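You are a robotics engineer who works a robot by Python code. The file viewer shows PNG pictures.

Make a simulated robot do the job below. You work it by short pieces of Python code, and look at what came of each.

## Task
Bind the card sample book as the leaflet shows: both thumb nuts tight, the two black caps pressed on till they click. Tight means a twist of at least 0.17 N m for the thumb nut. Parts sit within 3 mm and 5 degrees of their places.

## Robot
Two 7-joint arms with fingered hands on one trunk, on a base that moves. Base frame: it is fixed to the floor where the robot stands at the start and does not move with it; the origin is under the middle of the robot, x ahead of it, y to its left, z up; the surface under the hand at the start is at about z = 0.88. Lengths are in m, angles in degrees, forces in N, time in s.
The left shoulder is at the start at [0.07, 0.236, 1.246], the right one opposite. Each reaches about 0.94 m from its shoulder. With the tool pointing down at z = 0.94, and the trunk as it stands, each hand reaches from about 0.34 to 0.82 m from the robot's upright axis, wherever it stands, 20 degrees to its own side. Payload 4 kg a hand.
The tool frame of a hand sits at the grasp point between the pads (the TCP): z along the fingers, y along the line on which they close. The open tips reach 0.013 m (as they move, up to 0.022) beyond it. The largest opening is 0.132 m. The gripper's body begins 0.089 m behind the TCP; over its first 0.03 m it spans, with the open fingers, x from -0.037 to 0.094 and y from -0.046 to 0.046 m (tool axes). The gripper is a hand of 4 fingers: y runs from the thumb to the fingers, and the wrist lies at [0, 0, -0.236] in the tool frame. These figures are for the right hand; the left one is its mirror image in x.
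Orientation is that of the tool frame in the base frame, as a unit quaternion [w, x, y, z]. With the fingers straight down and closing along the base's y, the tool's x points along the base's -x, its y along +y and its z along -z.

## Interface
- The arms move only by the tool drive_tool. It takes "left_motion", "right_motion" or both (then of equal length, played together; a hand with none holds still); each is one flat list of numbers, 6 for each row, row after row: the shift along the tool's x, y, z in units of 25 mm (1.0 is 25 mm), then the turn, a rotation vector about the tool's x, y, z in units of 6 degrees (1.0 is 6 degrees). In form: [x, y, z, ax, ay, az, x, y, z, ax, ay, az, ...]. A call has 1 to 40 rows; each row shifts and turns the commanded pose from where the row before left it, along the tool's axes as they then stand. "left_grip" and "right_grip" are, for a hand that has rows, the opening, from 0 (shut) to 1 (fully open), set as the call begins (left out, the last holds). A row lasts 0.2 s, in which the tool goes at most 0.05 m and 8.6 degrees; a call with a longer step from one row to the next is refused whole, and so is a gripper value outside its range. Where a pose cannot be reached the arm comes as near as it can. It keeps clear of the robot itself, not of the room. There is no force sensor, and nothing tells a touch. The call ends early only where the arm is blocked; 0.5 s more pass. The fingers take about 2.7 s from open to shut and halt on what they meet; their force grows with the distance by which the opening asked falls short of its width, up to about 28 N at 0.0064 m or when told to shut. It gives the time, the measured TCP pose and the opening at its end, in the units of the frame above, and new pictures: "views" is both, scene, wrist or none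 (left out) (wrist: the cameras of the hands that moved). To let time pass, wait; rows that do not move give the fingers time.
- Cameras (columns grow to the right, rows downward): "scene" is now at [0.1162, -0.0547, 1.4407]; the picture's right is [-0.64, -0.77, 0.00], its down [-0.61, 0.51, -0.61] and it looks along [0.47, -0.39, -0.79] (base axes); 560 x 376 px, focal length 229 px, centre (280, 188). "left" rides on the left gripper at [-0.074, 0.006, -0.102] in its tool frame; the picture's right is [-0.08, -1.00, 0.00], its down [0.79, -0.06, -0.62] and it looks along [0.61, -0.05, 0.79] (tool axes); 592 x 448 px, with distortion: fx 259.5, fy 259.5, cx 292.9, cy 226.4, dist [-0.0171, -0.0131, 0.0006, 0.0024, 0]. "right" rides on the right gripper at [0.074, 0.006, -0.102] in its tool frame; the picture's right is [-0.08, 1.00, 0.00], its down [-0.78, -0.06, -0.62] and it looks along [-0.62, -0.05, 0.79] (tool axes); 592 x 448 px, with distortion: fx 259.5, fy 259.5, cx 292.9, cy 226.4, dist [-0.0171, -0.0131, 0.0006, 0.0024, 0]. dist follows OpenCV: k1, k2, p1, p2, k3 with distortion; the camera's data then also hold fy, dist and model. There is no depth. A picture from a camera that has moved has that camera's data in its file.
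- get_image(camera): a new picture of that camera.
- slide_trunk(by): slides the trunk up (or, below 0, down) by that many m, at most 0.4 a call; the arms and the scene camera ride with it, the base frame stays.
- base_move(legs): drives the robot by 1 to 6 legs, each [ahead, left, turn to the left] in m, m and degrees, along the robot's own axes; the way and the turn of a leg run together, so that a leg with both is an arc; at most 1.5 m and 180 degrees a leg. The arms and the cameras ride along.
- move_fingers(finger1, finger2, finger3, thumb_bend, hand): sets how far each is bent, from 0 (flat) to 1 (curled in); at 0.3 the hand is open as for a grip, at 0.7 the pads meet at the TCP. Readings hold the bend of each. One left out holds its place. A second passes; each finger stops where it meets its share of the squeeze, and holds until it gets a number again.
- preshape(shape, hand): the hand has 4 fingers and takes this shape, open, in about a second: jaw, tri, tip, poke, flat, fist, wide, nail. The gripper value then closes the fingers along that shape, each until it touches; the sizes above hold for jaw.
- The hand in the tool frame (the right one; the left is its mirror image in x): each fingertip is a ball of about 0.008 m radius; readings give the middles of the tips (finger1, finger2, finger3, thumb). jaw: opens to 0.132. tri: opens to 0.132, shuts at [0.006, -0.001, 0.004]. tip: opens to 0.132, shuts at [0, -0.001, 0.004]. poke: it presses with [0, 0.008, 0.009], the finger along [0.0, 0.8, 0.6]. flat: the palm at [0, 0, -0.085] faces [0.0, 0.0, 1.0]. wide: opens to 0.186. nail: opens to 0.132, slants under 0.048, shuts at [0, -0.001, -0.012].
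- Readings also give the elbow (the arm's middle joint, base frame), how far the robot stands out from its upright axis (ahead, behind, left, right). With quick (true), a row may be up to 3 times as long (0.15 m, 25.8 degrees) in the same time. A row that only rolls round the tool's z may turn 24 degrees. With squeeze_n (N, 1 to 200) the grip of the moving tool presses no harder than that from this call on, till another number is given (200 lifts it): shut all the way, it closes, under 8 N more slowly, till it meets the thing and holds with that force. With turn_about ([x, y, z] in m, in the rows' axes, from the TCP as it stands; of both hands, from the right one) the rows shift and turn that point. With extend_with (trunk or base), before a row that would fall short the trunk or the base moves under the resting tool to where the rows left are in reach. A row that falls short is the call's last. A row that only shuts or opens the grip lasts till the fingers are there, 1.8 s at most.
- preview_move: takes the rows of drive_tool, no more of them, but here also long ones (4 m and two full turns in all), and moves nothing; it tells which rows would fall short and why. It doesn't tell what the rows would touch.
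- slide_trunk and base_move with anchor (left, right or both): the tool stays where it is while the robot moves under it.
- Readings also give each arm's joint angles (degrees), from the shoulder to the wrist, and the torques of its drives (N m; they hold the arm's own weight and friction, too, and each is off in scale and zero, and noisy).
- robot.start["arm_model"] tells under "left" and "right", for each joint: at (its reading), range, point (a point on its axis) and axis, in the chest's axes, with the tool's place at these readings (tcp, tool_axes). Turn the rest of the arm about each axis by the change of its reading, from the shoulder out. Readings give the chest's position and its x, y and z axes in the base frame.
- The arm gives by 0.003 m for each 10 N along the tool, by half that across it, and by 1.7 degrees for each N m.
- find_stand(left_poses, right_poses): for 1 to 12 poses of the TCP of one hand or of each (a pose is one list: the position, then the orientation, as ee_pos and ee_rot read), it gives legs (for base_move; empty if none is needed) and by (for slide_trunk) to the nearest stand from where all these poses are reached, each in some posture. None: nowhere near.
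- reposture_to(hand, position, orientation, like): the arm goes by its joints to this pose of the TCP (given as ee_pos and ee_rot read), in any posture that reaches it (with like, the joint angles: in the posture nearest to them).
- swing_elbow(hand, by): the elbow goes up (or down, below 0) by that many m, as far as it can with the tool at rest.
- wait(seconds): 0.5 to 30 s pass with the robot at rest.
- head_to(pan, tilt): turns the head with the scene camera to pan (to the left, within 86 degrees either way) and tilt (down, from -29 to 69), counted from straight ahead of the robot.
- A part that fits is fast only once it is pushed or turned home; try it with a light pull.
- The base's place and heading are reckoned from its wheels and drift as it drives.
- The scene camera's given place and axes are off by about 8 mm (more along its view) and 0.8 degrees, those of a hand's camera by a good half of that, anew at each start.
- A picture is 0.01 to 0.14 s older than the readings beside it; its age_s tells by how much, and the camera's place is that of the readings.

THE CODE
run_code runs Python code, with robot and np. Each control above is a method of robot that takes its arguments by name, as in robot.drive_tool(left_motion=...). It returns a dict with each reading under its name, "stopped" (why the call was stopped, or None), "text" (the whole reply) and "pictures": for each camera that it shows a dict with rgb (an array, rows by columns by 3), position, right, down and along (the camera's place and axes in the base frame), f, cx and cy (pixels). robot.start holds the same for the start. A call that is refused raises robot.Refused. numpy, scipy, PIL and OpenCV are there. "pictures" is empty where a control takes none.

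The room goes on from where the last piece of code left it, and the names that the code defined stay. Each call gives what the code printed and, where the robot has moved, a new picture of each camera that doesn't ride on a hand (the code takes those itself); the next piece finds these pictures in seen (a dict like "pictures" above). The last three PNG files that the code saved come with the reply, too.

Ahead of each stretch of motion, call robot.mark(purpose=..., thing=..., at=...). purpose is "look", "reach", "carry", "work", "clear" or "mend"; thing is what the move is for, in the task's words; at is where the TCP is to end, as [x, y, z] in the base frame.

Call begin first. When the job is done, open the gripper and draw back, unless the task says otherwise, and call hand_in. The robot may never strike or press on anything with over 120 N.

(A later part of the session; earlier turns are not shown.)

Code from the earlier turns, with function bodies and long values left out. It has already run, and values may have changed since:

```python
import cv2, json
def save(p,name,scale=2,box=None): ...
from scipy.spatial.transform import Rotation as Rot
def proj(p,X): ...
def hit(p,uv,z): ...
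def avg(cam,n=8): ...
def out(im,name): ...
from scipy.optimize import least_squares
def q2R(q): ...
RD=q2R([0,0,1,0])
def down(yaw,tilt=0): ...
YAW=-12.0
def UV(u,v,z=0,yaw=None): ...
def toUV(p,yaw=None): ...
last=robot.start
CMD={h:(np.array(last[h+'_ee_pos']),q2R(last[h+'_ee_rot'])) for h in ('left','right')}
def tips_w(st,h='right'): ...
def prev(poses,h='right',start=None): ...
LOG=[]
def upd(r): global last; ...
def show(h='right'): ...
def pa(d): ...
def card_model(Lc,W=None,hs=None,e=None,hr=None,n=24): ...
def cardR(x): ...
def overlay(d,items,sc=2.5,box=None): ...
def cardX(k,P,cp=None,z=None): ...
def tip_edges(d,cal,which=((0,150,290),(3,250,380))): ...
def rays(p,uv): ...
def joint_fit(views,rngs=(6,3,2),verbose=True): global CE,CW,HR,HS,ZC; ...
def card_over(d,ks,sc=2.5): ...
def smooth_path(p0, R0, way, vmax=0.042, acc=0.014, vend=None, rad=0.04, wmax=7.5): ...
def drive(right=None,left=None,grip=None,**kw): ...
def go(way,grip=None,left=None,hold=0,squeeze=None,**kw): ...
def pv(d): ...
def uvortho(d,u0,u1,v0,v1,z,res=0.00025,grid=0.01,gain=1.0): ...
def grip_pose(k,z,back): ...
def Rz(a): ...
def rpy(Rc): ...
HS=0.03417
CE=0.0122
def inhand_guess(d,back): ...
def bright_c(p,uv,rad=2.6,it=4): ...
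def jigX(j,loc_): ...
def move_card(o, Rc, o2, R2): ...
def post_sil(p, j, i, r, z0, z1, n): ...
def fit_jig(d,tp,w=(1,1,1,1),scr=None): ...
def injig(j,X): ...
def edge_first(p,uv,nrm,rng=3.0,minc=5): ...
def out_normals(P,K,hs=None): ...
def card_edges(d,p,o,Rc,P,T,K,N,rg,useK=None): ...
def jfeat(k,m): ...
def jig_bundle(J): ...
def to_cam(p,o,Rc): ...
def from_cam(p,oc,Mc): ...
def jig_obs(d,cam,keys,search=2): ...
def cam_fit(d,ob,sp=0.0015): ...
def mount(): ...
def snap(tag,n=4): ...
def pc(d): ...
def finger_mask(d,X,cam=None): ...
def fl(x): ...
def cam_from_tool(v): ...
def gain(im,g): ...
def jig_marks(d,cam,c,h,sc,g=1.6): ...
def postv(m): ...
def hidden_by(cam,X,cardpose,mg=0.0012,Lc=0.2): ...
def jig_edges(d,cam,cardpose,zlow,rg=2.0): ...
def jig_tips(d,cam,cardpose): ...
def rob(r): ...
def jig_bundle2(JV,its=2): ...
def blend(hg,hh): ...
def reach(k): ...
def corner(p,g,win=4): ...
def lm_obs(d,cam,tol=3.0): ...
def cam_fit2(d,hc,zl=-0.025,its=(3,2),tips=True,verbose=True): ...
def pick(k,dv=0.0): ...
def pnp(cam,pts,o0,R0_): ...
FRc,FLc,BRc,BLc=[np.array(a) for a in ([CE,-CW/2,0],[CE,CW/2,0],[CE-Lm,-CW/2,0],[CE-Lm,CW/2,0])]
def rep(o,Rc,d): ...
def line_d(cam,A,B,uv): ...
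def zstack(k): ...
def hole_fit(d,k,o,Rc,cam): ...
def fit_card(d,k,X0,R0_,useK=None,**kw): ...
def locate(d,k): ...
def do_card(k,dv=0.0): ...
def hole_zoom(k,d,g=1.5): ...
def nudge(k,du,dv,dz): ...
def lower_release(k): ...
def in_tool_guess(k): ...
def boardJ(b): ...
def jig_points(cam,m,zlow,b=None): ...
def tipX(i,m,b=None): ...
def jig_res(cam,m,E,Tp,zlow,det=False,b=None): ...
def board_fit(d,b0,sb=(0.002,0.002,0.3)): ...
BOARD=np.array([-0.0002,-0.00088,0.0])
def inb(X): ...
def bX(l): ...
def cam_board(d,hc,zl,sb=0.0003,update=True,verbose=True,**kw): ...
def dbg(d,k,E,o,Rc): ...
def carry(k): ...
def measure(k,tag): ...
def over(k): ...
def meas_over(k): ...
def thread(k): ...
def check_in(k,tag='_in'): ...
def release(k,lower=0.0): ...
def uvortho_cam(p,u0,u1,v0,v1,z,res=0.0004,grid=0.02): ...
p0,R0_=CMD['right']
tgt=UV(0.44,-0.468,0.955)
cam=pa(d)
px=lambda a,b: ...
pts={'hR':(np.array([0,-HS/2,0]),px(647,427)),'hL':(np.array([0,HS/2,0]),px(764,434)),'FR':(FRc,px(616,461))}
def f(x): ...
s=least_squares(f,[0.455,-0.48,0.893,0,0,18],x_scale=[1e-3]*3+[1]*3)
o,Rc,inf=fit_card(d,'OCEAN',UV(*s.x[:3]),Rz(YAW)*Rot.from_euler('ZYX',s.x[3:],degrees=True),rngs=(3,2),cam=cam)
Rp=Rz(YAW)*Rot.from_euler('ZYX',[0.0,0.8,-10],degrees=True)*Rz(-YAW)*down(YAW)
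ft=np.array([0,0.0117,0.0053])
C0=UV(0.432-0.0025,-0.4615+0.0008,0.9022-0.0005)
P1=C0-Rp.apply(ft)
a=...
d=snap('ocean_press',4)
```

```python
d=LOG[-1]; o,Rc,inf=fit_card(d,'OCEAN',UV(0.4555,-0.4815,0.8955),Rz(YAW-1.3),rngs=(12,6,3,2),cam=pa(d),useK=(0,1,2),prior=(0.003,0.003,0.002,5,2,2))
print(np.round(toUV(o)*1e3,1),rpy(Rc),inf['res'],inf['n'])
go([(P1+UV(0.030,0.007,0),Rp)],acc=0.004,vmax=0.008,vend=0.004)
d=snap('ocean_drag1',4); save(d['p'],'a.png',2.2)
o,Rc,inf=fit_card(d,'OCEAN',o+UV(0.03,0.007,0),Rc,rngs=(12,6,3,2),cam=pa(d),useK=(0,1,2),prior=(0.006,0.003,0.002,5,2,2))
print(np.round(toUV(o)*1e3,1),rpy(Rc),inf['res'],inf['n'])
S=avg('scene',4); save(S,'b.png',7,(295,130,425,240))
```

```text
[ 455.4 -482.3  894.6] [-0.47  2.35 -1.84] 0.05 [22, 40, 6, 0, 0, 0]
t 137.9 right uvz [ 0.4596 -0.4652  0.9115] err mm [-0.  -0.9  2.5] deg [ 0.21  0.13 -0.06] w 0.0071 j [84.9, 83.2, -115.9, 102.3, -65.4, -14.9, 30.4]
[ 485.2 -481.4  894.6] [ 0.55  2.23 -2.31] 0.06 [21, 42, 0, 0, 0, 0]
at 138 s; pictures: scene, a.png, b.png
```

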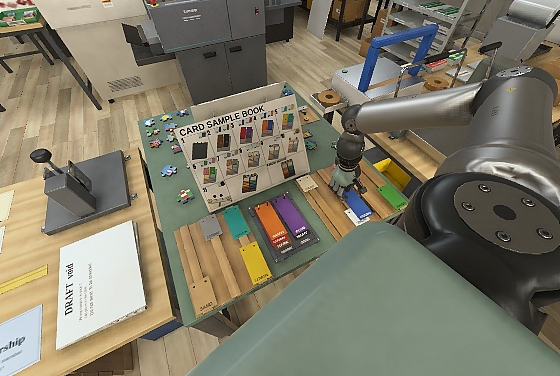

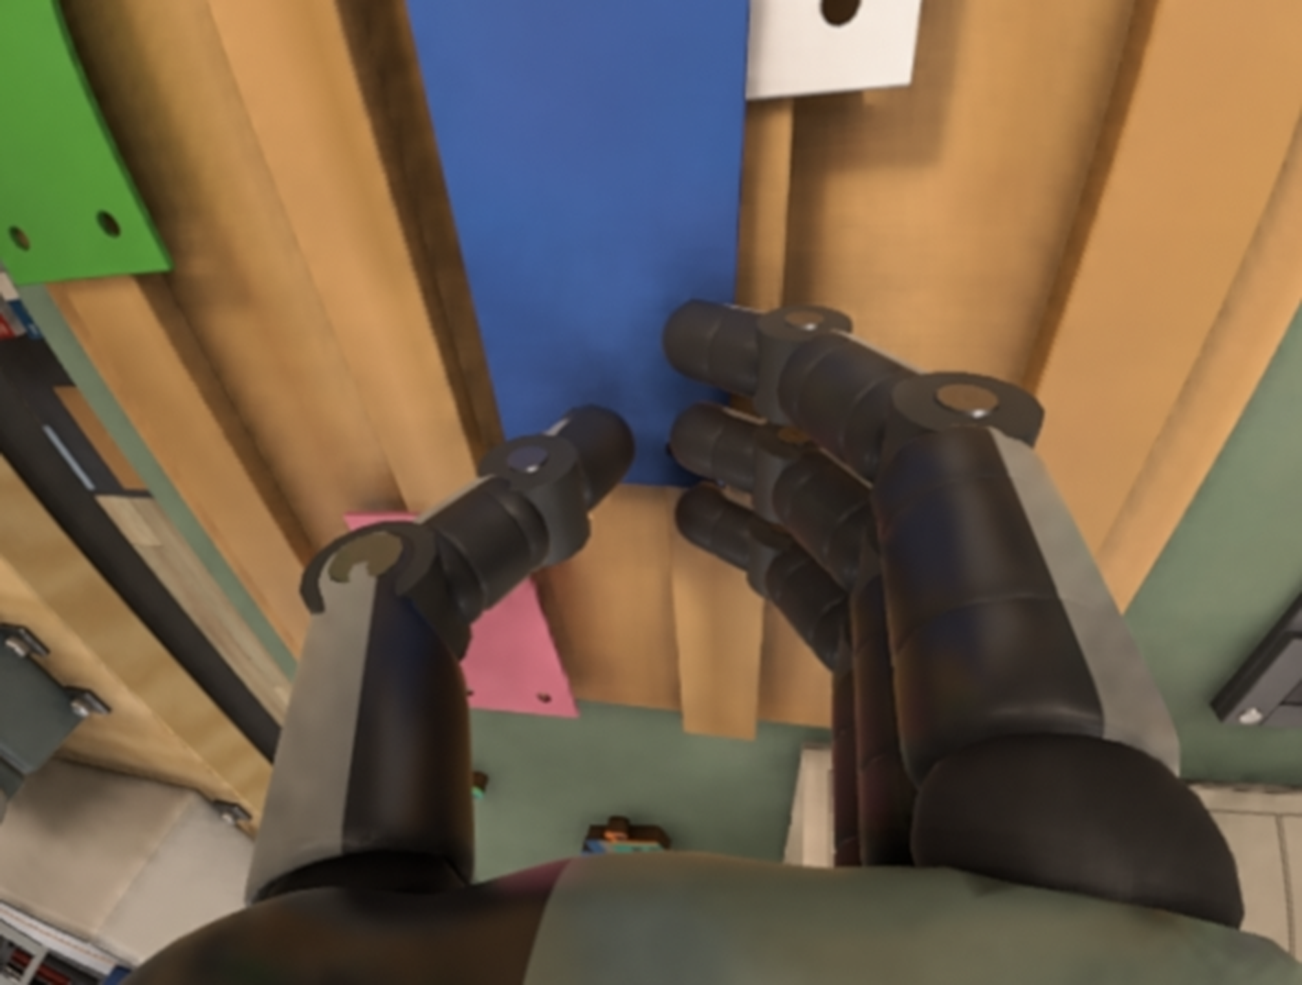

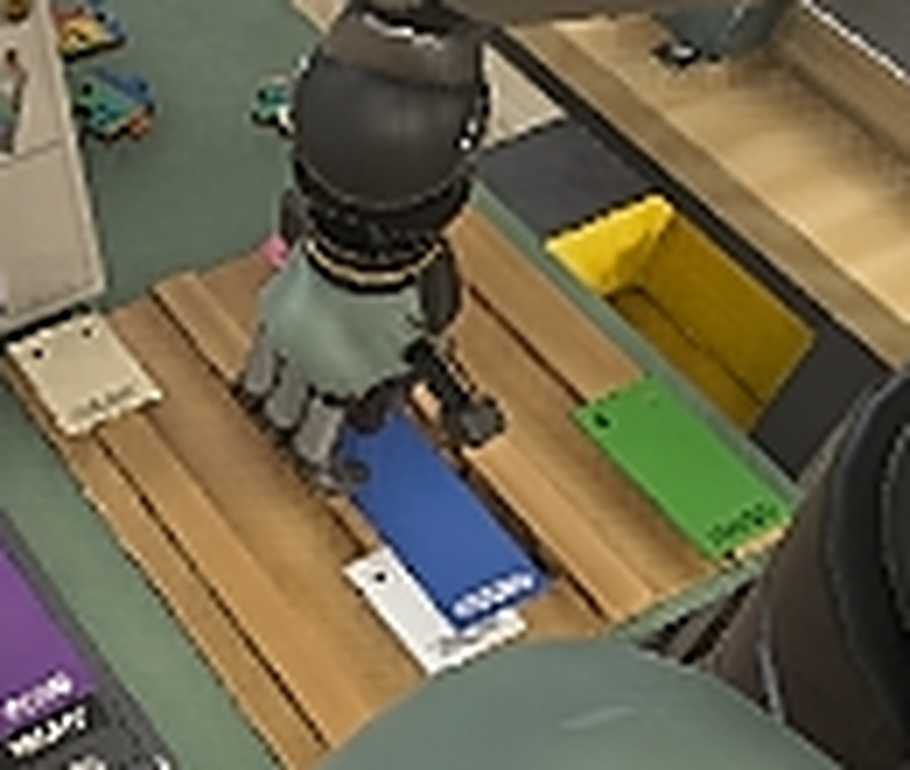

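```python
d=LOG[-1]; cam=pa(d); px2=lambda a,b: np.array([a,b])/2.2-0.27
print('front',np.round(toUV(hit(cam,px2(650,485),0.895))*1e3,1),'snow',np.round(toUV(hit(cam,px2(909,83),0.895))*1e3,1),np.round(toUV(hit(cam,px2(750,100),0.895))*1e3,1))
uf=toUV(hit(cam,px2(650,485),0.895))[0]
o,Rc,inf=fit_card(d,'OCEAN',UV(uf-CE,-0.481,0.895),Rz(YAW-2),rngs=(6,3,2),cam=cam,useK=(0,1,2),prior=(0.003,0.003,0.002,5,2,2))
print(np.round(toUV(o)*1e3,1),rpy(Rc),inf['res'],inf['n'])
for nm,P in [('FR',FRc),('FL',FLc),('BR',BRc),('BL',BLc)]: print(nm,np.round(toUV(o+Rc.apply(P))*1e3,1))
print([np.round(toUV(t)*1e3,1) for t in tips_w(last)],last['right_fingertips'])
dd=LOG[-2]; print([np.round(toUV(t)*1e3,1) for t in tips_w(dd['st'])], 'snow before',np.round(toUV(hit(pa(dd),px2(912,189),0.895))*1e3,1))
print(dd['st']['right_joint torques'],last['right_joint torques'],LOG[-3]['st']['right_joint torques'])
```

```text
front [ 479.9 -471.4  895. ] snow [ 395.4 -421.8  895. ] [ 396.2 -447.8  895. ]
[ 468.2 -480.7  894.5] [-0.9   2.16 -2.23] 0.05 [22, 41, 4, 0, 0, 0]
FR [ 479.3 -510.4  894.5]
FL [ 481.6 -451.9  893.6]
BR [ 338.7 -504.9  899.8]
BL [ 341.  -446.4  898.8]
[array([ 437.1, -453.7,  904.8]), array([ 458.5, -454.4,  904.2]), array([ 482. , -453.9,  904.1]), array([ 459.1, -478.5,  909.6])] [[0.0224, 0.0125, 0.005], [0.001, 0.0119, 0.0054], [-0.0225, 0.0124, 0.005], [0.0004, -0.0128, 0.0041]]
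[array([ 407.6, -459.2,  904.7]), array([ 429.7, -458.9,  903.7]), array([ 453.2, -458.4,  903.6]), array([ 430.3, -483. ,  909.1])] snow before [ 382.7 -423.5  895. ]
[7.53, 0.13, 6.54, 1.6, -0.23, -0.14, 0.08] [9.08, -0.67, 7.17, 2.14, 0.48, 0.12, 0.14] [7.02, -2.46, 8.65, 2.14, 0.0, 0.03, 0.12]
at 138 s; pictures: none, as the robot has not moved
```

```python
hole=o+Rc.apply([0,HS/2,0]); print(np.round(toUV(hole)*1e3,1))
Rp=Rz(YAW)*Rot.from_euler('ZYX',[-1.5,2.6,-10],degrees=True)*Rz(-YAW)*down(YAW)
f3=np.array([-0.0228,0.012,0.0051]); C3=UV(toUV(hole)[0]-0.0012,toUV(hole)[1]-0.0008,0.8997); P2=C3-Rp.apply(f3)
print([np.round(toUV(P2+Rp.apply(t))*1e3,1) for t in last['right_fingertips']])
P,Rr=CMD['right']; robot.mark(purpose='mend',thing='OCEAN card',at=fl(P2+UV(0,0.021,0)))
a=smooth_path(P,Rr,[(P+[0,0,0.011],Rr),(P2+[0,0,0.012],Rp),(P2+[0,0,0.006],Rp)],acc=0.004,vend=0.003,rad=0.005)+[(P2+[0,0,z],Rp) for z in (0.003,0.001,0.0)]
b=smooth_path(P2,Rp,[(P2+UV(0,0.011,0),Rp)],acc=0.002,vmax=0.004,vend=0.003)
drive(a+b); show(); print(last['right_joint torques'])
d=snap('ocean_drag2',4); save(d['p'],'a.png',2.2)
o,Rc,inf=fit_card(d,'OCEAN',o+UV(0,0.007,0),Rc,rngs=(16,8,3,2),cam=pa(d),useK=(0,1,2),prior=(0.003,0.006,0.002,5,2,3))
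print(np.round(toUV(o)*1e3,1),rpy(Rc),inf['res'],inf['n']); print([np.round(toUV(t)*1e3,1) for t in tips_w(last)])
```

```text
[ 468.9 -463.6  894.2]
[array([ 422.6, -462.7,  901.8]), array([ 443.9, -464. ,  900.5]), array([ 467.4, -464. ,  899.7]), array([ 444.1, -488.1,  906. ])]
t 140.9 right uvz [ 0.4446 -0.4632  0.9103] err mm [-0.4  0.6  2.5] deg [-0.11 -0.2   0.03] w 0.0065 j [83.7, 83.6, -115.0, 103.4, -66.9, -15.0, 32.7]
[6.38, -1.28, 5.31, 3.81, 0.45, 1.21, 0.1]
[ 467.7 -476.4  893.4] [ 0.26  2.56 -3.03] 0.04 [21, 40, 5, 0, 0, 0]
[array([ 421.5, -452.9,  905.1]), array([ 444.8, -454.1,  903.9]), array([ 467.6, -455.3,  904. ]), array([ 443.8, -476.5,  908.5])]
at 142 s; pictures: scene, a.png
```

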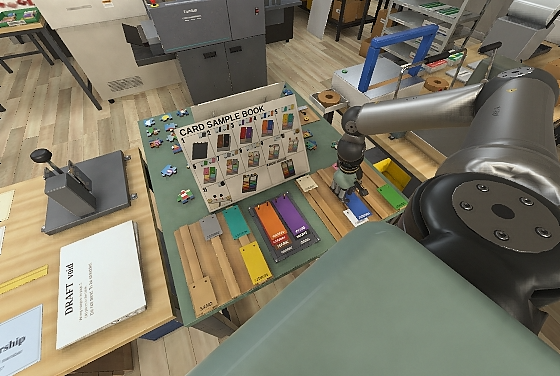

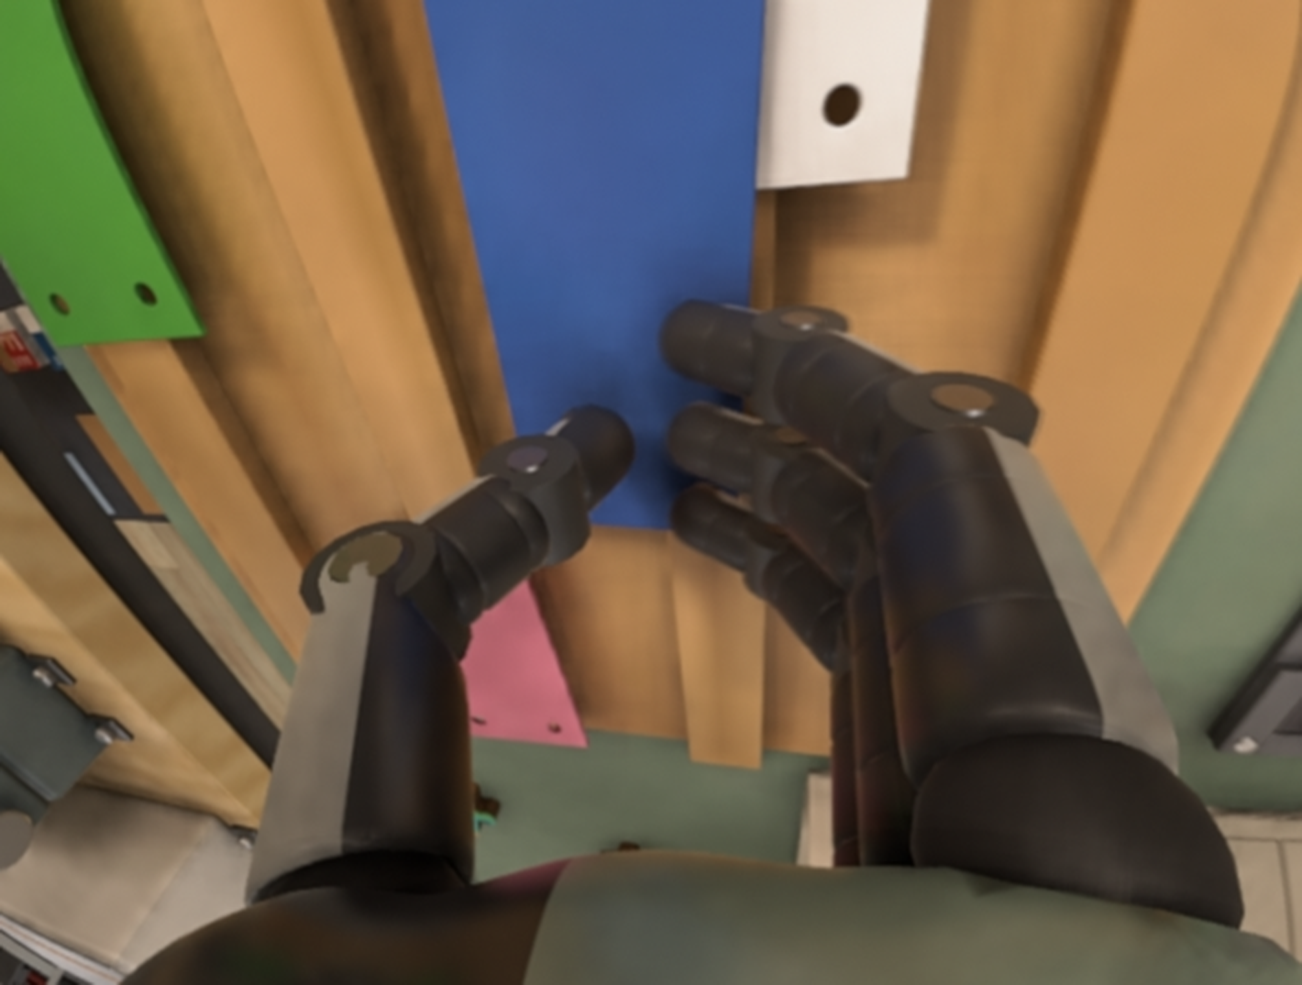

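```python
import inspect
from PIL import Image
a=robot.get_image(camera='right'); s=robot.get_image(camera='scene')
print(a.keys())
Image.fromarray(a['pictures']['right']['rgb']).resize((1184,896),Image.LANCZOS).save('a.png')
Image.fromarray(s['pictures']['scene']['rgb']).resize((1120,752),Image.LANCZOS).save('b.png')
```

```text
dict_keys(['stopped', 'text', 'taken', 'pictures'])
at 142 s; pictures: a.png, b.png
```

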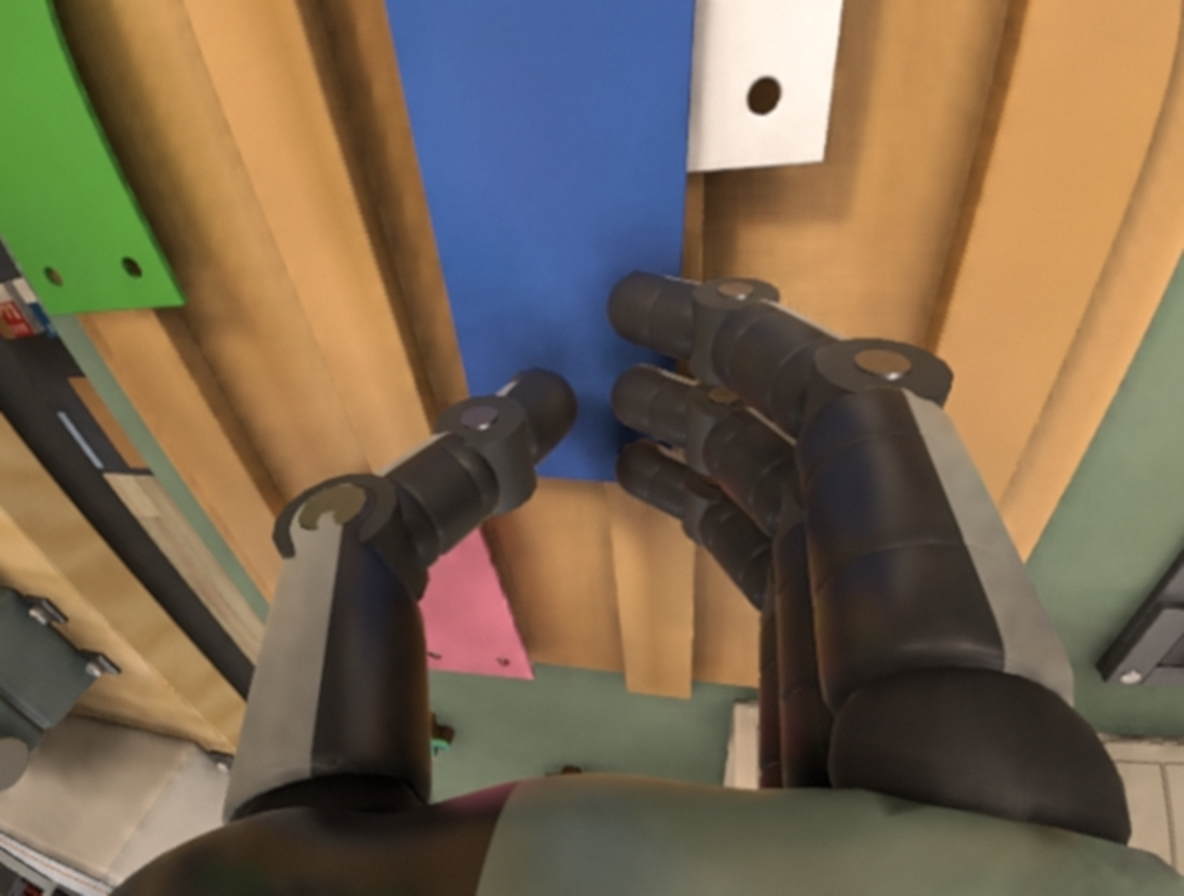

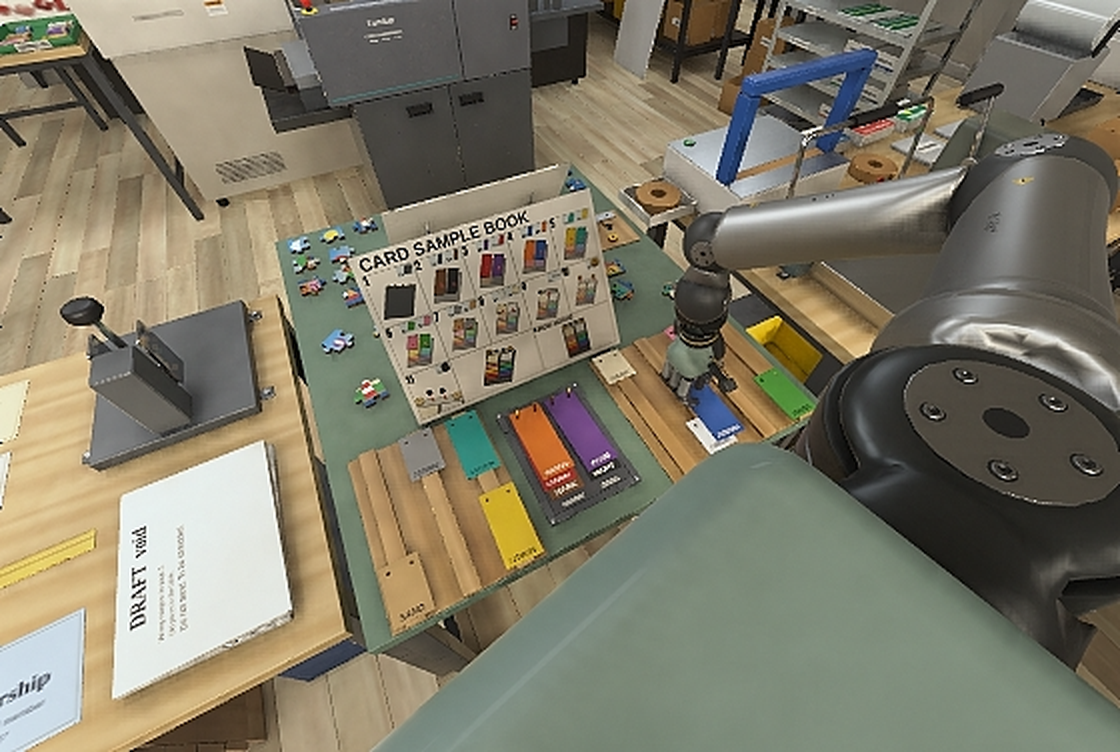

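```python
print(np.round(toUV(o),4),rpy(Rc),np.round(toUV(tips_w(last)[0]),4),np.round(toUV(tips_w(last)[3]),4))
print([d['tag'] for d in LOG[-12:]])
```

```text
[ 0.4677 -0.4764  0.8934] [ 0.26  2.56 -3.03] [ 0.4215 -0.4529  0.9051] [ 0.4438 -0.4765  0.9085]
['MANGO_hov', 'MANGO_over', 'MANGO_in', 'MANGO_rel', 'OCEAN_pre', 'OCEAN_grip', 'OCEAN_hov', 'ocean_drop', 'ocean_look', 'ocean_press', 'ocean_drag1', 'ocean_drag2']
at 142 s; pictures: none, as the robot has not moved
```

```python
ims=[]
for d in LOG[-3:]:
    ims.append(uvortho_cam(pa(d),0.35,0.50,-0.55,-0.40,0.895,res=0.0003,grid=0.01*2))
out(np.hstack(ims),'a.png')
for d in LOG[-3:]:
    for X0 in [UV(0.385,-0.448,0.8945)]:
        oo,RR,inf=fit_card(d,'SNOW',X0,Rz(YAW),rngs=(14,8,4,2),cam=pa(d),useK=(0,1,2,4,5),prior=(0.01,0.01,0.0005,0.3,0.3,6))
        print(d['tag'],np.round(toUV(oo),4),rpy(RR),inf['res'],inf['n'],np.round(toUV(tips_w(d['st'])[1]),4))
```

```text
ocean_press [ 0.3843 -0.4527  0.8947] [ 0.04 -0.01  1.18] 0.07 [26, 0, 2, 0, 3, 0] [ 0.4297 -0.4589  0.9037]
ocean_drag1 [ 0.384  -0.451   0.8943] [-0.01  0.01  1.11] 0.06 [8, 0, 6, 0, 5, 0] [ 0.4585 -0.4544  0.9042]
ocean_drag2 [ 0.3838 -0.4459  0.8939] [-0.11  0.05  0.13] 0.08 [21, 0, 6, 0, 12, 0] [ 0.4448 -0.4541  0.9039]
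at 142 s; pictures: a.png
```

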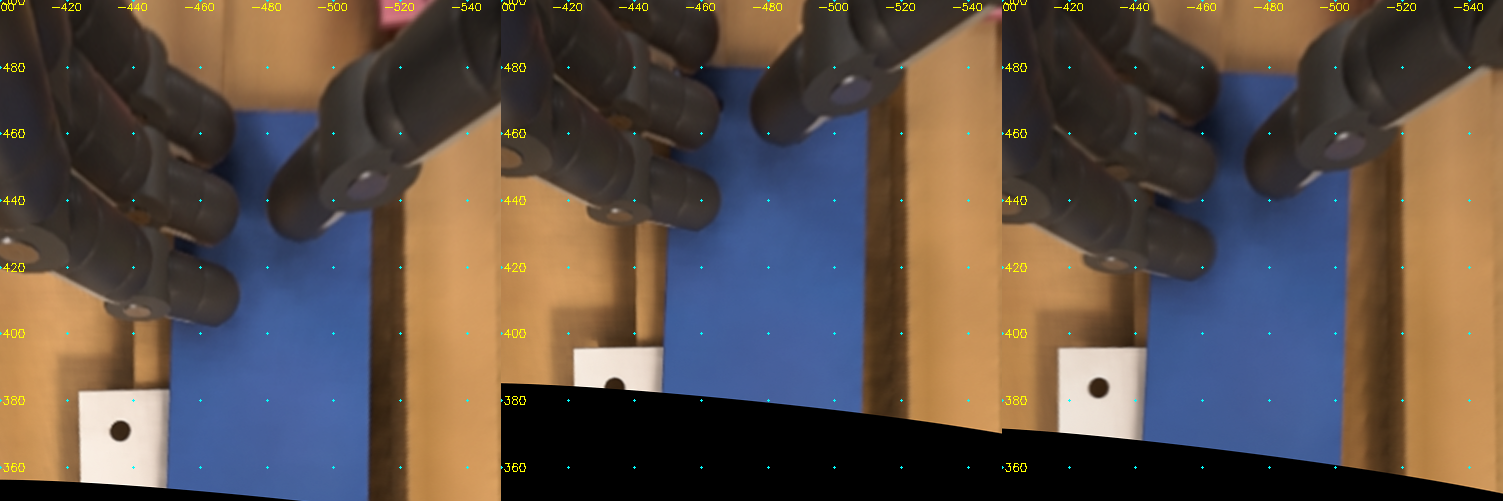

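```python
seen_=set()
for d in LOG:
    st=d['st']; key=round(st['right_bend'][3],2)
    if key not in seen_:
        seen_.add(key); print(d['tag'],st['right_bend'],st['right_gripper_width'],st['right_fingertips'][1],st['right_fingertips'][3])
P,Rr=CMD['right']
print('cmd',np.round(toUV(P),4),rpy(Rr*RD.inv()),'meas',np.round(toUV(np.array(last['right_ee_pos'])),4),rpy(q2R(last['right_ee_rot'])*RD.inv()))
for t in last['right_fingertips']: print(np.round(toUV(P+Rr.apply(t)),4))
print(np.round(toUV(tips_w(last)[0]),4),np.round(toUV(tips_w(last)[1]),4),np.round(toUV(tips_w(last)[2]),4))
for d in LOG[-4:]: print(d['tag'],d['st']['right_fingertips'],d['st']['right_joint torques'],np.round(toUV(np.array(d['st']['right_ee_pos'])-d['cmd'][0])*1e3,1))
```

```text
start [0.3, 0.3, 0.3, 0.3] 0.1321 [0.0003, 0.0742, 0.0043] [0.0002, -0.0755, 0.0038]
bark_pre [0.5, 0.5, 0.5, 0.49] 0.068 [0.0003, 0.0408, 0.0054] [-0.0001, -0.0438, 0.0041]
bark_grip [0.54, 0.54, 0.54, 0.53] 0.0539 [0.0002, 0.0339, 0.005] [0.0004, -0.037, 0.0032]
bark_rel [0.51, 0.51, 0.51, 0.51] 0.063 [-0.0003, 0.039, 0.0053] [0.0001, -0.0421, 0.0043]
NIGHT_hov [0.54, 0.54, 0.54, 0.54] 0.0542 [0.0002, 0.0347, 0.0056] [-0.0001, -0.0375, 0.0032]
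CHERRY_grip [0.54, 0.54, 0.54, 0.52] 0.0564 [0.0003, 0.035, 0.0047] [0.0008, -0.0388, 0.003]
CHERRY_rel [0.51, 0.51, 0.51, 0.5] 0.0636 [-0.0002, 0.0394, 0.0052] [0.0001, -0.043, 0.004]
MANGO_in [0.59, 0.59, 0.59, 0.59] 0.0399 [-0.0004, 0.0276, 0.0043] [-0.0002, -0.0237, 0.0004]
mango_up [0.73, 0.72, 0.72, 0.65] 0.0048 [-0.0001, 0.0028, 0.0043] [0.0006, -0.0151, 0.0028]
mango_rail [0.73, 0.73, 0.72, 0.66] 0.0015 [0.0008, 0.0003, 0.0039] [-0.0001, -0.0135, 0.0035]
mango_up2 [0.68, 0.68, 0.69, 0.68] 0.0046 [0.0007, 0.011, 0.0047] [0.0001, -0.0126, 0.0044]
mango_rail2 [0.7, 0.71, 0.71, 0.7] 0.0002 [0.0002, 0.006, 0.0052] [0.0002, -0.0093, 0.0026]
mango_open2 [0.64, 0.64, 0.64, 0.64] 0.0205 [0.0001, 0.0177, 0.0043] [-0.0001, -0.0205, 0.0039]
cmd [ 0.445  -0.4638  0.9078] [-9.96  2.72 -1.27] meas [ 0.4446 -0.4632  0.9103] [-10.07   2.52  -1.26]
[ 0.4219 -0.4535  0.9027]
[ 0.4451 -0.4546  0.9014]
[ 0.4679 -0.4559  0.9014]
[ 0.4441 -0.4771  0.906 ]
[ 0.4215 -0.4529  0.9051] [ 0.4448 -0.4541  0.9039] [ 0.4676 -0.4553  0.904 ]
ocean_look [[0.0227, 0.0124, 0.0059], [0.0005, 0.01, 0.0052], [-0.0225, 0.0124, 0.005], [0.0004, -0.0128, 0.0041]] [7.02, -2.46, 8.65, 2.14, 0.0, 0.03, 0.12] [ 3.  -1.2  0.4]
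ocean_press [[0.0231, 0.0114, 0.0048], [0.001, 0.0119, 0.0054], [-0.0225, 0.0124, 0.005], [0.0004, -0.0128, 0.0041]] [7.53, 0.13, 6.54, 1.6, -0.23, -0.14, 0.08] [1.2 1.6 2. ]
ocean_drag1 [[0.0224, 0.0125, 0.005], [0.001, 0.0119, 0.0054], [-0.0225, 0.0124, 0.005], [0.0004, -0.0128, 0.0041]] [9.08, -0.67, 7.17, 2.14, 0.48, 0.12, 0.14] [-0.  -0.9  2.5]
ocean_drag2 [[0.0231, 0.0106, 0.0044], [-0.0002, 0.0101, 0.0047], [-0.023, 0.0093, 0.0038], [0.0004, -0.0128, 0.0041]] [6.38, -1.28, 5.31, 3.81, 0.45, 1.21, 0.1] [-0.4  0.6  2.5]
at 142 s; pictures: none, as the robot has not moved
```

```python
robot.mark(purpose='mend',thing='OCEAN card',at=fl(UV(0.445,-0.456,0.904)))
r=upd(robot.move_fingers(thumb_bend=0.457,hand='right')); print(last['right_bend'],last['right_fingertips'])
P,Rr=CMD['right']; ft=np.array([0,0.011,0.0048]); F0=P+Rr.apply(ft); R0_=Rr
def rollu(a): return Rot.from_rotvec(np.radians(a)*UV(1,0,0))
F1=UV(0.445,-0.4540,0.9030)
ps=[]
for t in (0.08,0.22,0.4,0.6,0.78,0.92,1,1):
    Rt=rollu(14*t)*R0_; ps.append((F0+(F1-F0)*min(1,2.5*t)-Rt.apply(ft),Rt))
drive(ps); show(); print(np.round([toUV(x) for x in tips_w(last)],4),last['right_joint torques'])
d=snap('ocean_roll')
out(np.hstack([cv2.resize(d['p']['rgb'],None,fx=1.5,fy=1.5,interpolation=cv2.INTER_CUBIC)[:666],uvortho_cam(pa(d),0.35,0.55,-0.57,-0.39,0.895,res=0.0003,grid=0.02)[:666]]),'a.png')
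```

```text
[0.67, 0.67, 0.68, 0.57] [[0.0233, 0.0125, 0.0059], [-0.0001, 0.0115, 0.0043], [-0.0232, 0.0121, 0.0047], [0.0, -0.0361, 0.0066]]
t 145.3 right uvz [ 0.4451 -0.4665  0.9107] err mm [ 0.1 -1.1  3.7] deg [-0.19  0.09 -0.05] w 0.0553 j [82.8, 88.5, -113.8, 97.3, -60.5, 0.6, 20.7]
[[ 0.4214 -0.4504  0.9069]
 [ 0.4455 -0.4505  0.9062]
 [ 0.4685 -0.4533  0.9052]
 [ 0.4438 -0.518   0.9043]] [7.72, -0.36, 6.92, 2.11, 0.42, 0.34, 0.09]
at 145 s; pictures: scene, a.png
```

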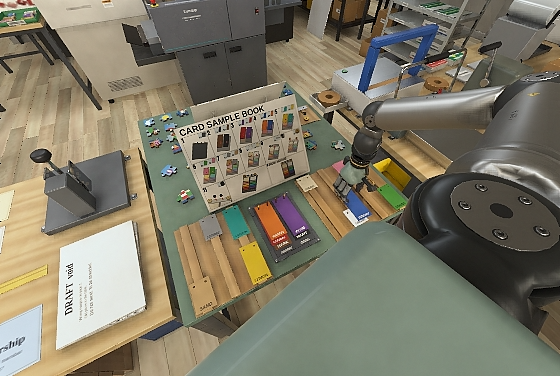

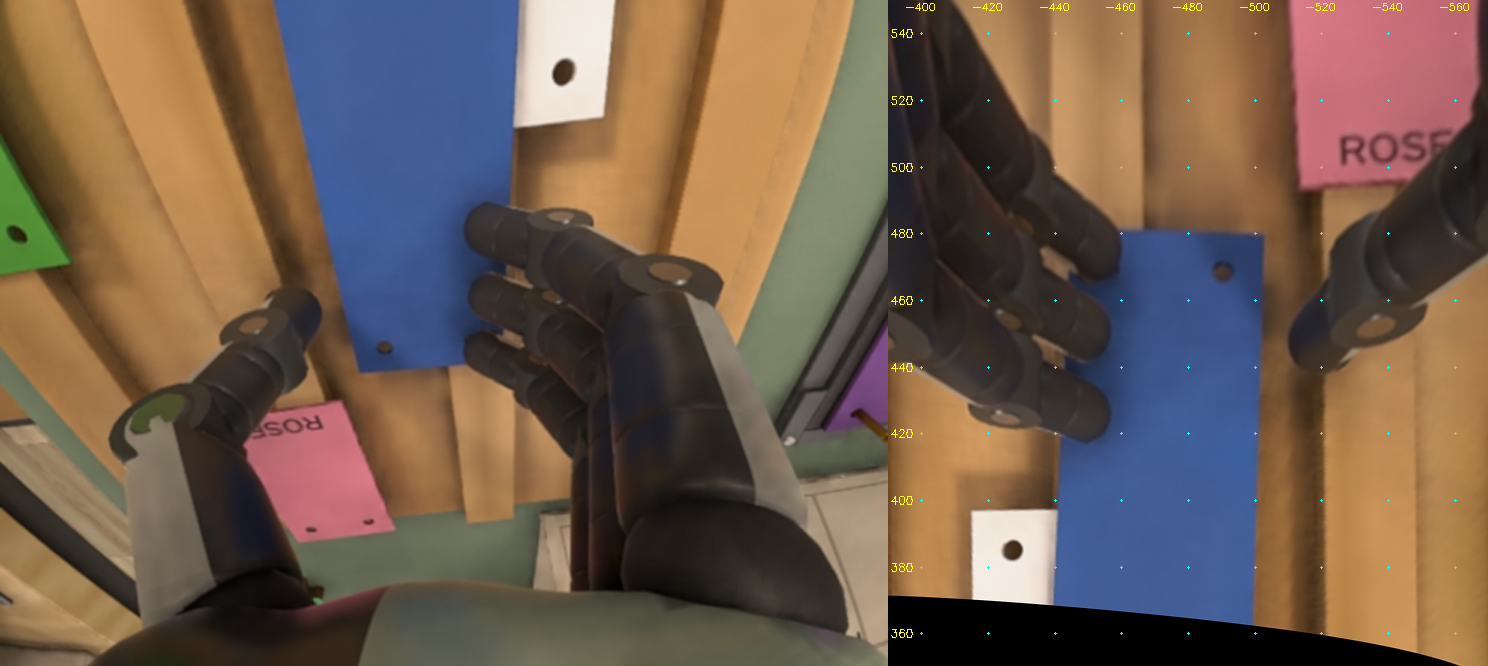

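```python
print(last['right_fingertips'],last['right_bend'])
for dd in (LOG[-2],LOG[-1]):
    oo,RR,inf=fit_card(dd,'OCEAN',UV(0.468,-0.4735 if dd is LOG[-1] else -0.4764,0.8945),Rz(YAW-2)*Rot.from_euler('y',1.5,degrees=True),rngs=(8,5,3,2),cam=pa(dd),useK=(0,1,2,4,5),prior=(0.01,0.01,0.003,8,3,6))
    print(dd['tag'],np.round(toUV(oo),4),rpy(RR),inf['res'],inf['n'],inf['bias'],inf['sd'])
    o2,R2,inf2=fit_card(dd,'SNOW',UV(0.385,-0.445,0.8945),Rz(YAW),rngs=(10,6,4,2),cam=pa(dd),useK=(0,1,2,4,5),prior=(0.01,0.01,0.002,3,0.3,6))
    print('  snow',np.round(toUV(o2),4),rpy(R2),inf2['res'],inf2['n'],inf2['sd'])
out(overlay(LOG[-1],[(proj(pa(LOG[-1]),inf['X']),(0,255,255))],2.5),'a.png')
```

```text
[[0.0237, 0.0153, 0.0061], [-0.0004, 0.0156, 0.0055], [-0.0234, 0.0132, 0.0052], [0.0002, -0.0519, 0.003]] [0.65, 0.65, 0.67, 0.46]
ocean_drag2 [ 0.4677 -0.4764  0.8934] [ 0.22  2.56 -3.03] 0.04 [21, 40, 5, 0, 0, 0] [-0.0, -0.01, -0.02, None, None, None] [0.56 0.16 0.64 0.92 0.23 0.11]
  snow [ 0.3838 -0.4458  0.8934] [-0.56  0.05  0.12] 0.08 [21, 0, 6, 0, 12, 0] [0.07 0.07 0.68 1.19 0.29 0.17]
ocean_roll [ 0.4694 -0.4733  0.8946] [-0.26  2.02 -2.23] 0.05 [21, 51, 9, 0, 1, 12] [-0.01, 0.0, 0.06, None, -0.05, 0.09] [0.25 0.08 0.26 0.4  0.19 0.05]
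  snow [ 0.3853 -0.4438  0.8934] [0.46 0.06 0.63] 0.09 [22, 0, 6, 0, 12, 0] [0.08 0.19 0.71 0.77 0.29 0.21]
at 145 s; pictures: a.png
```

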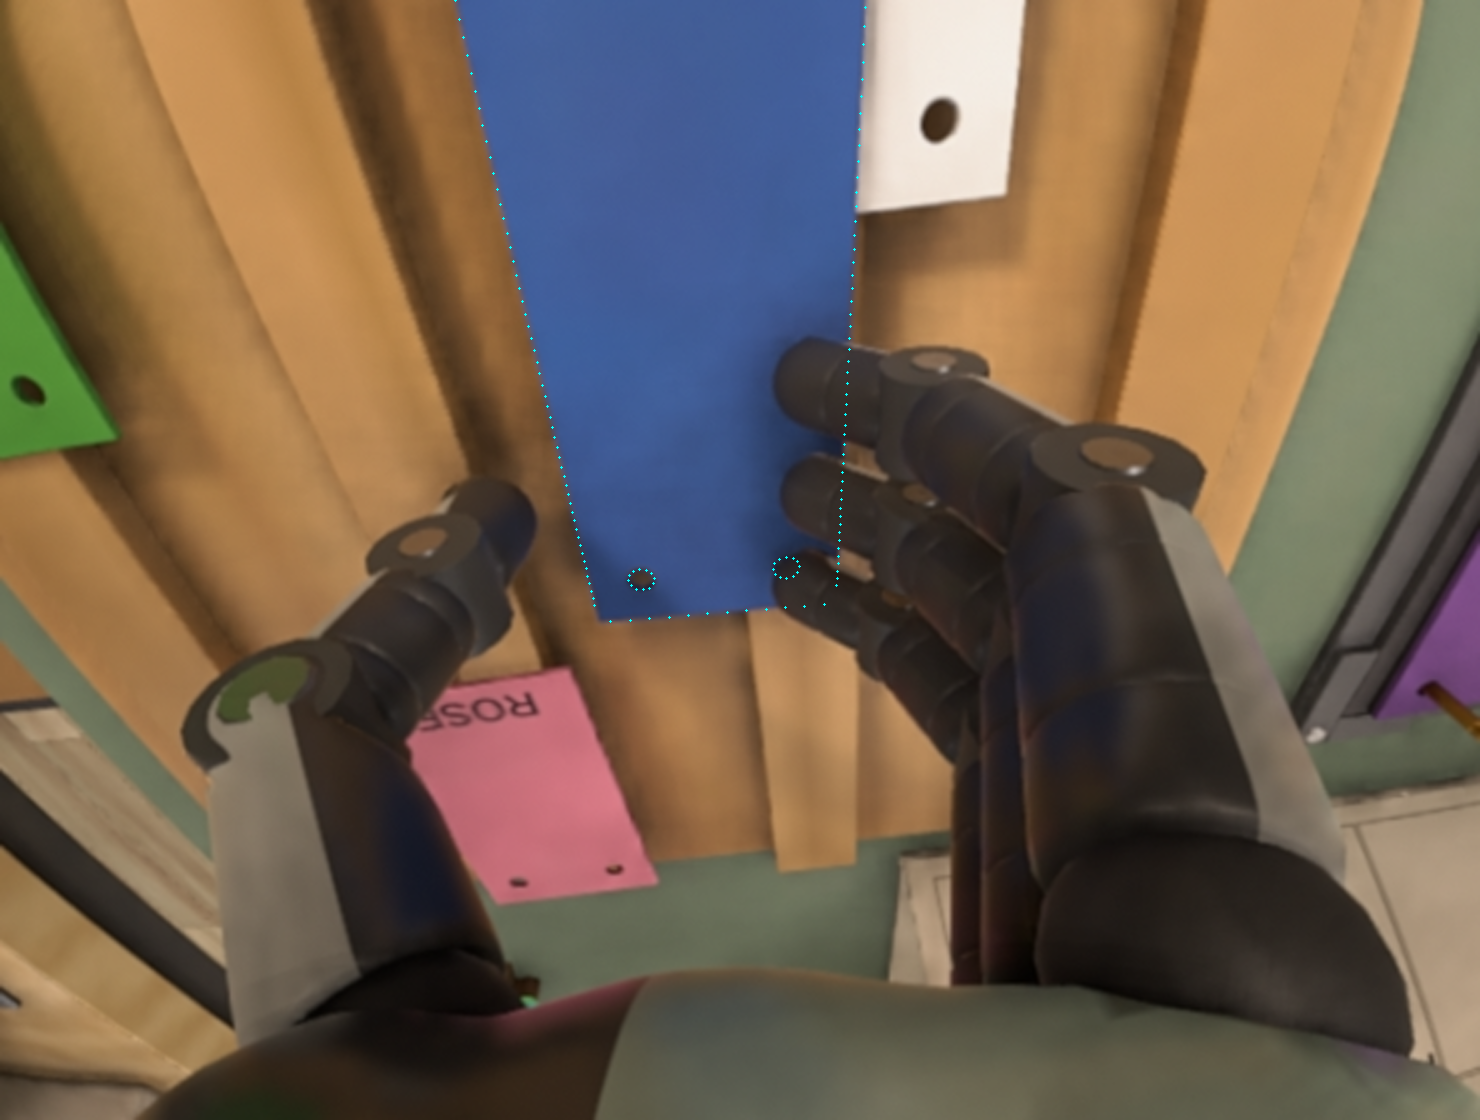

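```python
r=upd(robot.move_fingers(thumb_bend=0.483,hand='right')); print(last['right_bend'],last['right_fingertips'])
P,Rr=CMD['right']; ft=np.array([0,0.0135,0.0052]); F0=P+Rr.apply(ft); R0_=Rr; print(np.round(toUV(F0),4))
F1=F0+UV(0,0.0005,0.003)
ps=[]
for t in (0.1,0.35,0.62,0.85,1,1):
    Rt=rollu(8*t)*R0_; ps.append((F0+(F1-F0)*min(1,3*t)-Rt.apply(ft),Rt))
drive(ps); show(); print(np.round([toUV(x) for x in tips_w(last)],4),last['right_joint torques'],last['right_fingertips'])
d=snap('ocean_roll2')
def ocean_now(d,X0,yaw):
    oo,RR,inf=fit_card(d,'OCEAN',X0,Rz(YAW+yaw)*Rot.from_euler('y',2,degrees=True),rngs=(10,6,3,2),cam=pa(d),useK=(0,1,2,4,5),prior=(0.01,0.01,0.003,8,3,6))
    print(d['tag'],np.round(toUV(oo),4),rpy(RR),inf['res'],inf['n'],inf['bias'],inf['sd'])
    o2,R2,inf2=fit_card(d,'SNOW',UV(0.385,-0.443,0.8945),Rz(YAW),rngs=(10,6,4,2),cam=pa(d),useK=(0,1,2,4,5),prior=(0.01,0.01,0.002,3,0.3,6))
    print('  snow',np.round(toUV(o2),4),rpy(R2),inf2['res'],inf2['n'])
    out(np.hstack([overlay(d,[(proj(pa(d),inf['X']),(0,255,255))],1.5)[:666],uvortho_cam(pa(d),0.35,0.55,-0.57,-0.39,0.895,res=0.0003,grid=0.02)[:666]]),'a.png')
    return oo,RR,inf
oo,RR,inf=ocean_now(d,oo,-2.2)
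```

```text
[0.65, 0.64, 0.67, 0.49] [[0.0233, 0.0166, 0.0057], [0.0003, 0.017, 0.0062], [-0.0238, 0.0136, 0.0046], [-0.0004, -0.0446, 0.0045]]
[ 0.445  -0.4515  0.9028]
t 147.6 right uvz [ 0.4459 -0.4655  0.9092] err mm [ 0.9 -0.2  1.2] deg [ 0.14 -0.13 -0.11] w 0.0534 j [81.6, 89.8, -113.8, 92.6, -57.2, 10.9, 15.1]
[[ 0.4227 -0.4451  0.9077]
 [ 0.4464 -0.4428  0.9065]
 [ 0.469  -0.4474  0.905 ]
 [ 0.4449 -0.508   0.8954]] [8.02, 1.64, 7.9, 1.58, 0.05, 0.39, 0.07] [[0.0233, 0.0191, 0.0068], [-0.0004, 0.0216, 0.0074], [-0.0231, 0.0172, 0.0068], [0.0, -0.0445, 0.0045]]
ocean_roll2 [ 0.4704 -0.4697  0.8942] [ 0.33  1.73 -0.38] 0.05 [22, 49, 9, 0, 5, 12] [-0.02, 0.0, 0.1, None, -0.0, 0.05] [0.18 0.03 0.19 0.27 0.14 0.03]
  snow [ 0.3855 -0.4429  0.8938] [0.05 0.02 2.03] 0.09 [22, 0, 5, 0, 12, 0]
at 148 s; pictures: scene, a.png
```

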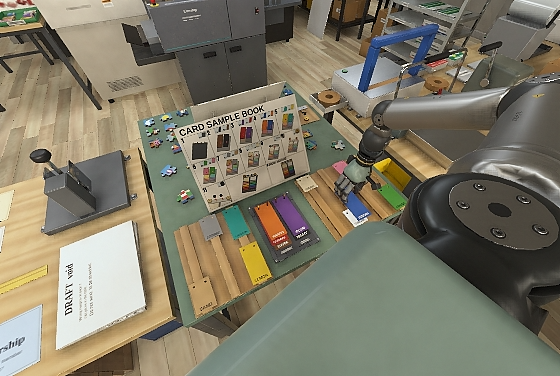

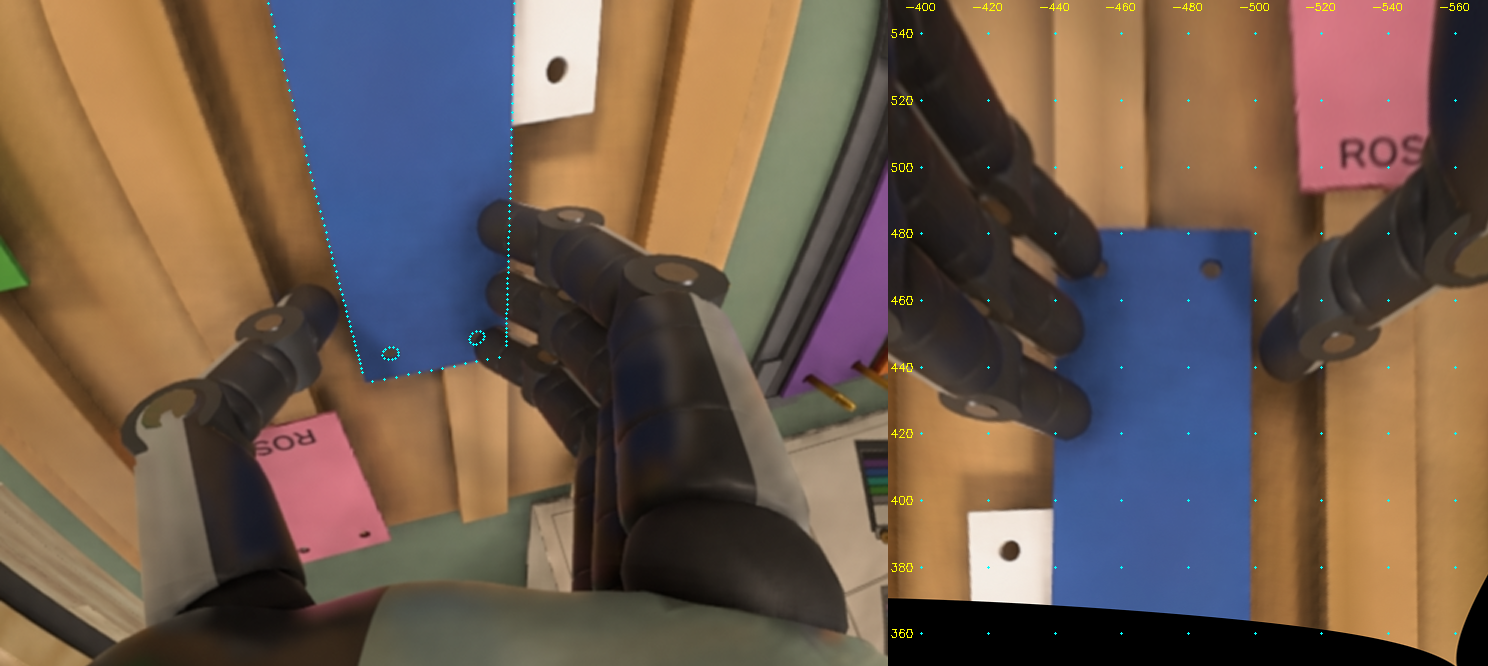

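```python
P,Rr=CMD['right']; tt=np.array([0,-0.0445,0.004]); T0=P+Rr.apply(tt); print(np.round(toUV(T0),4),rpy(Rr*RD.inv()))
ps=[]
for a,dv in ((1.0,0.001),(2.5,0.002),(3.5,0.003),(3.5,0.004)):
    Rt=rollu(a)*Rr; ps.append((T0+UV(0,dv,0.001)-Rt.apply(tt),Rt))
drive(ps); show(); print(np.round([toUV(x) for x in tips_w(last)],4),last['right_fingertips'])
d=snap('ocean_push'); oo,RR,inf=ocean_now(d,oo+UV(0,0.002,0),0.5)
```

```text
[ 0.444  -0.508   0.8949] [12.03  2.92 -0.73]
t 148.9 right uvz [ 0.4453 -0.464   0.9105] err mm [ 0.3 -1.8 -1.1] deg [-0.03  0.3   0.04] w 0.0546 j [81.1, 89.6, -113.8, 90.7, -56.6, 15.3, 13.7]
[[ 0.422  -0.4437  0.9104]
 [ 0.4457 -0.4412  0.9091]
 [ 0.4683 -0.4456  0.9072]
 [ 0.4445 -0.5072  0.8952]] [[0.0233, 0.0191, 0.0068], [-0.0004, 0.0216, 0.0074], [-0.0231, 0.0172, 0.0068], [-0.0002, -0.0458, 0.0032]]
ocean_push [ 0.4698 -0.4656  0.8943] [-0.01  1.84  2.17] 0.06 [23, 48, 10, 0, 8, 12] [-0.04, -0.01, 0.2, None, -0.02, -0.02] [0.17 0.03 0.19 0.25 0.15 0.03]
  snow [ 0.3851 -0.4421  0.8937] [0.12 0.09 2.6 ] 0.1 [23, 0, 5, 0, 12, 0]
at 149 s; pictures: scene, a.png
```

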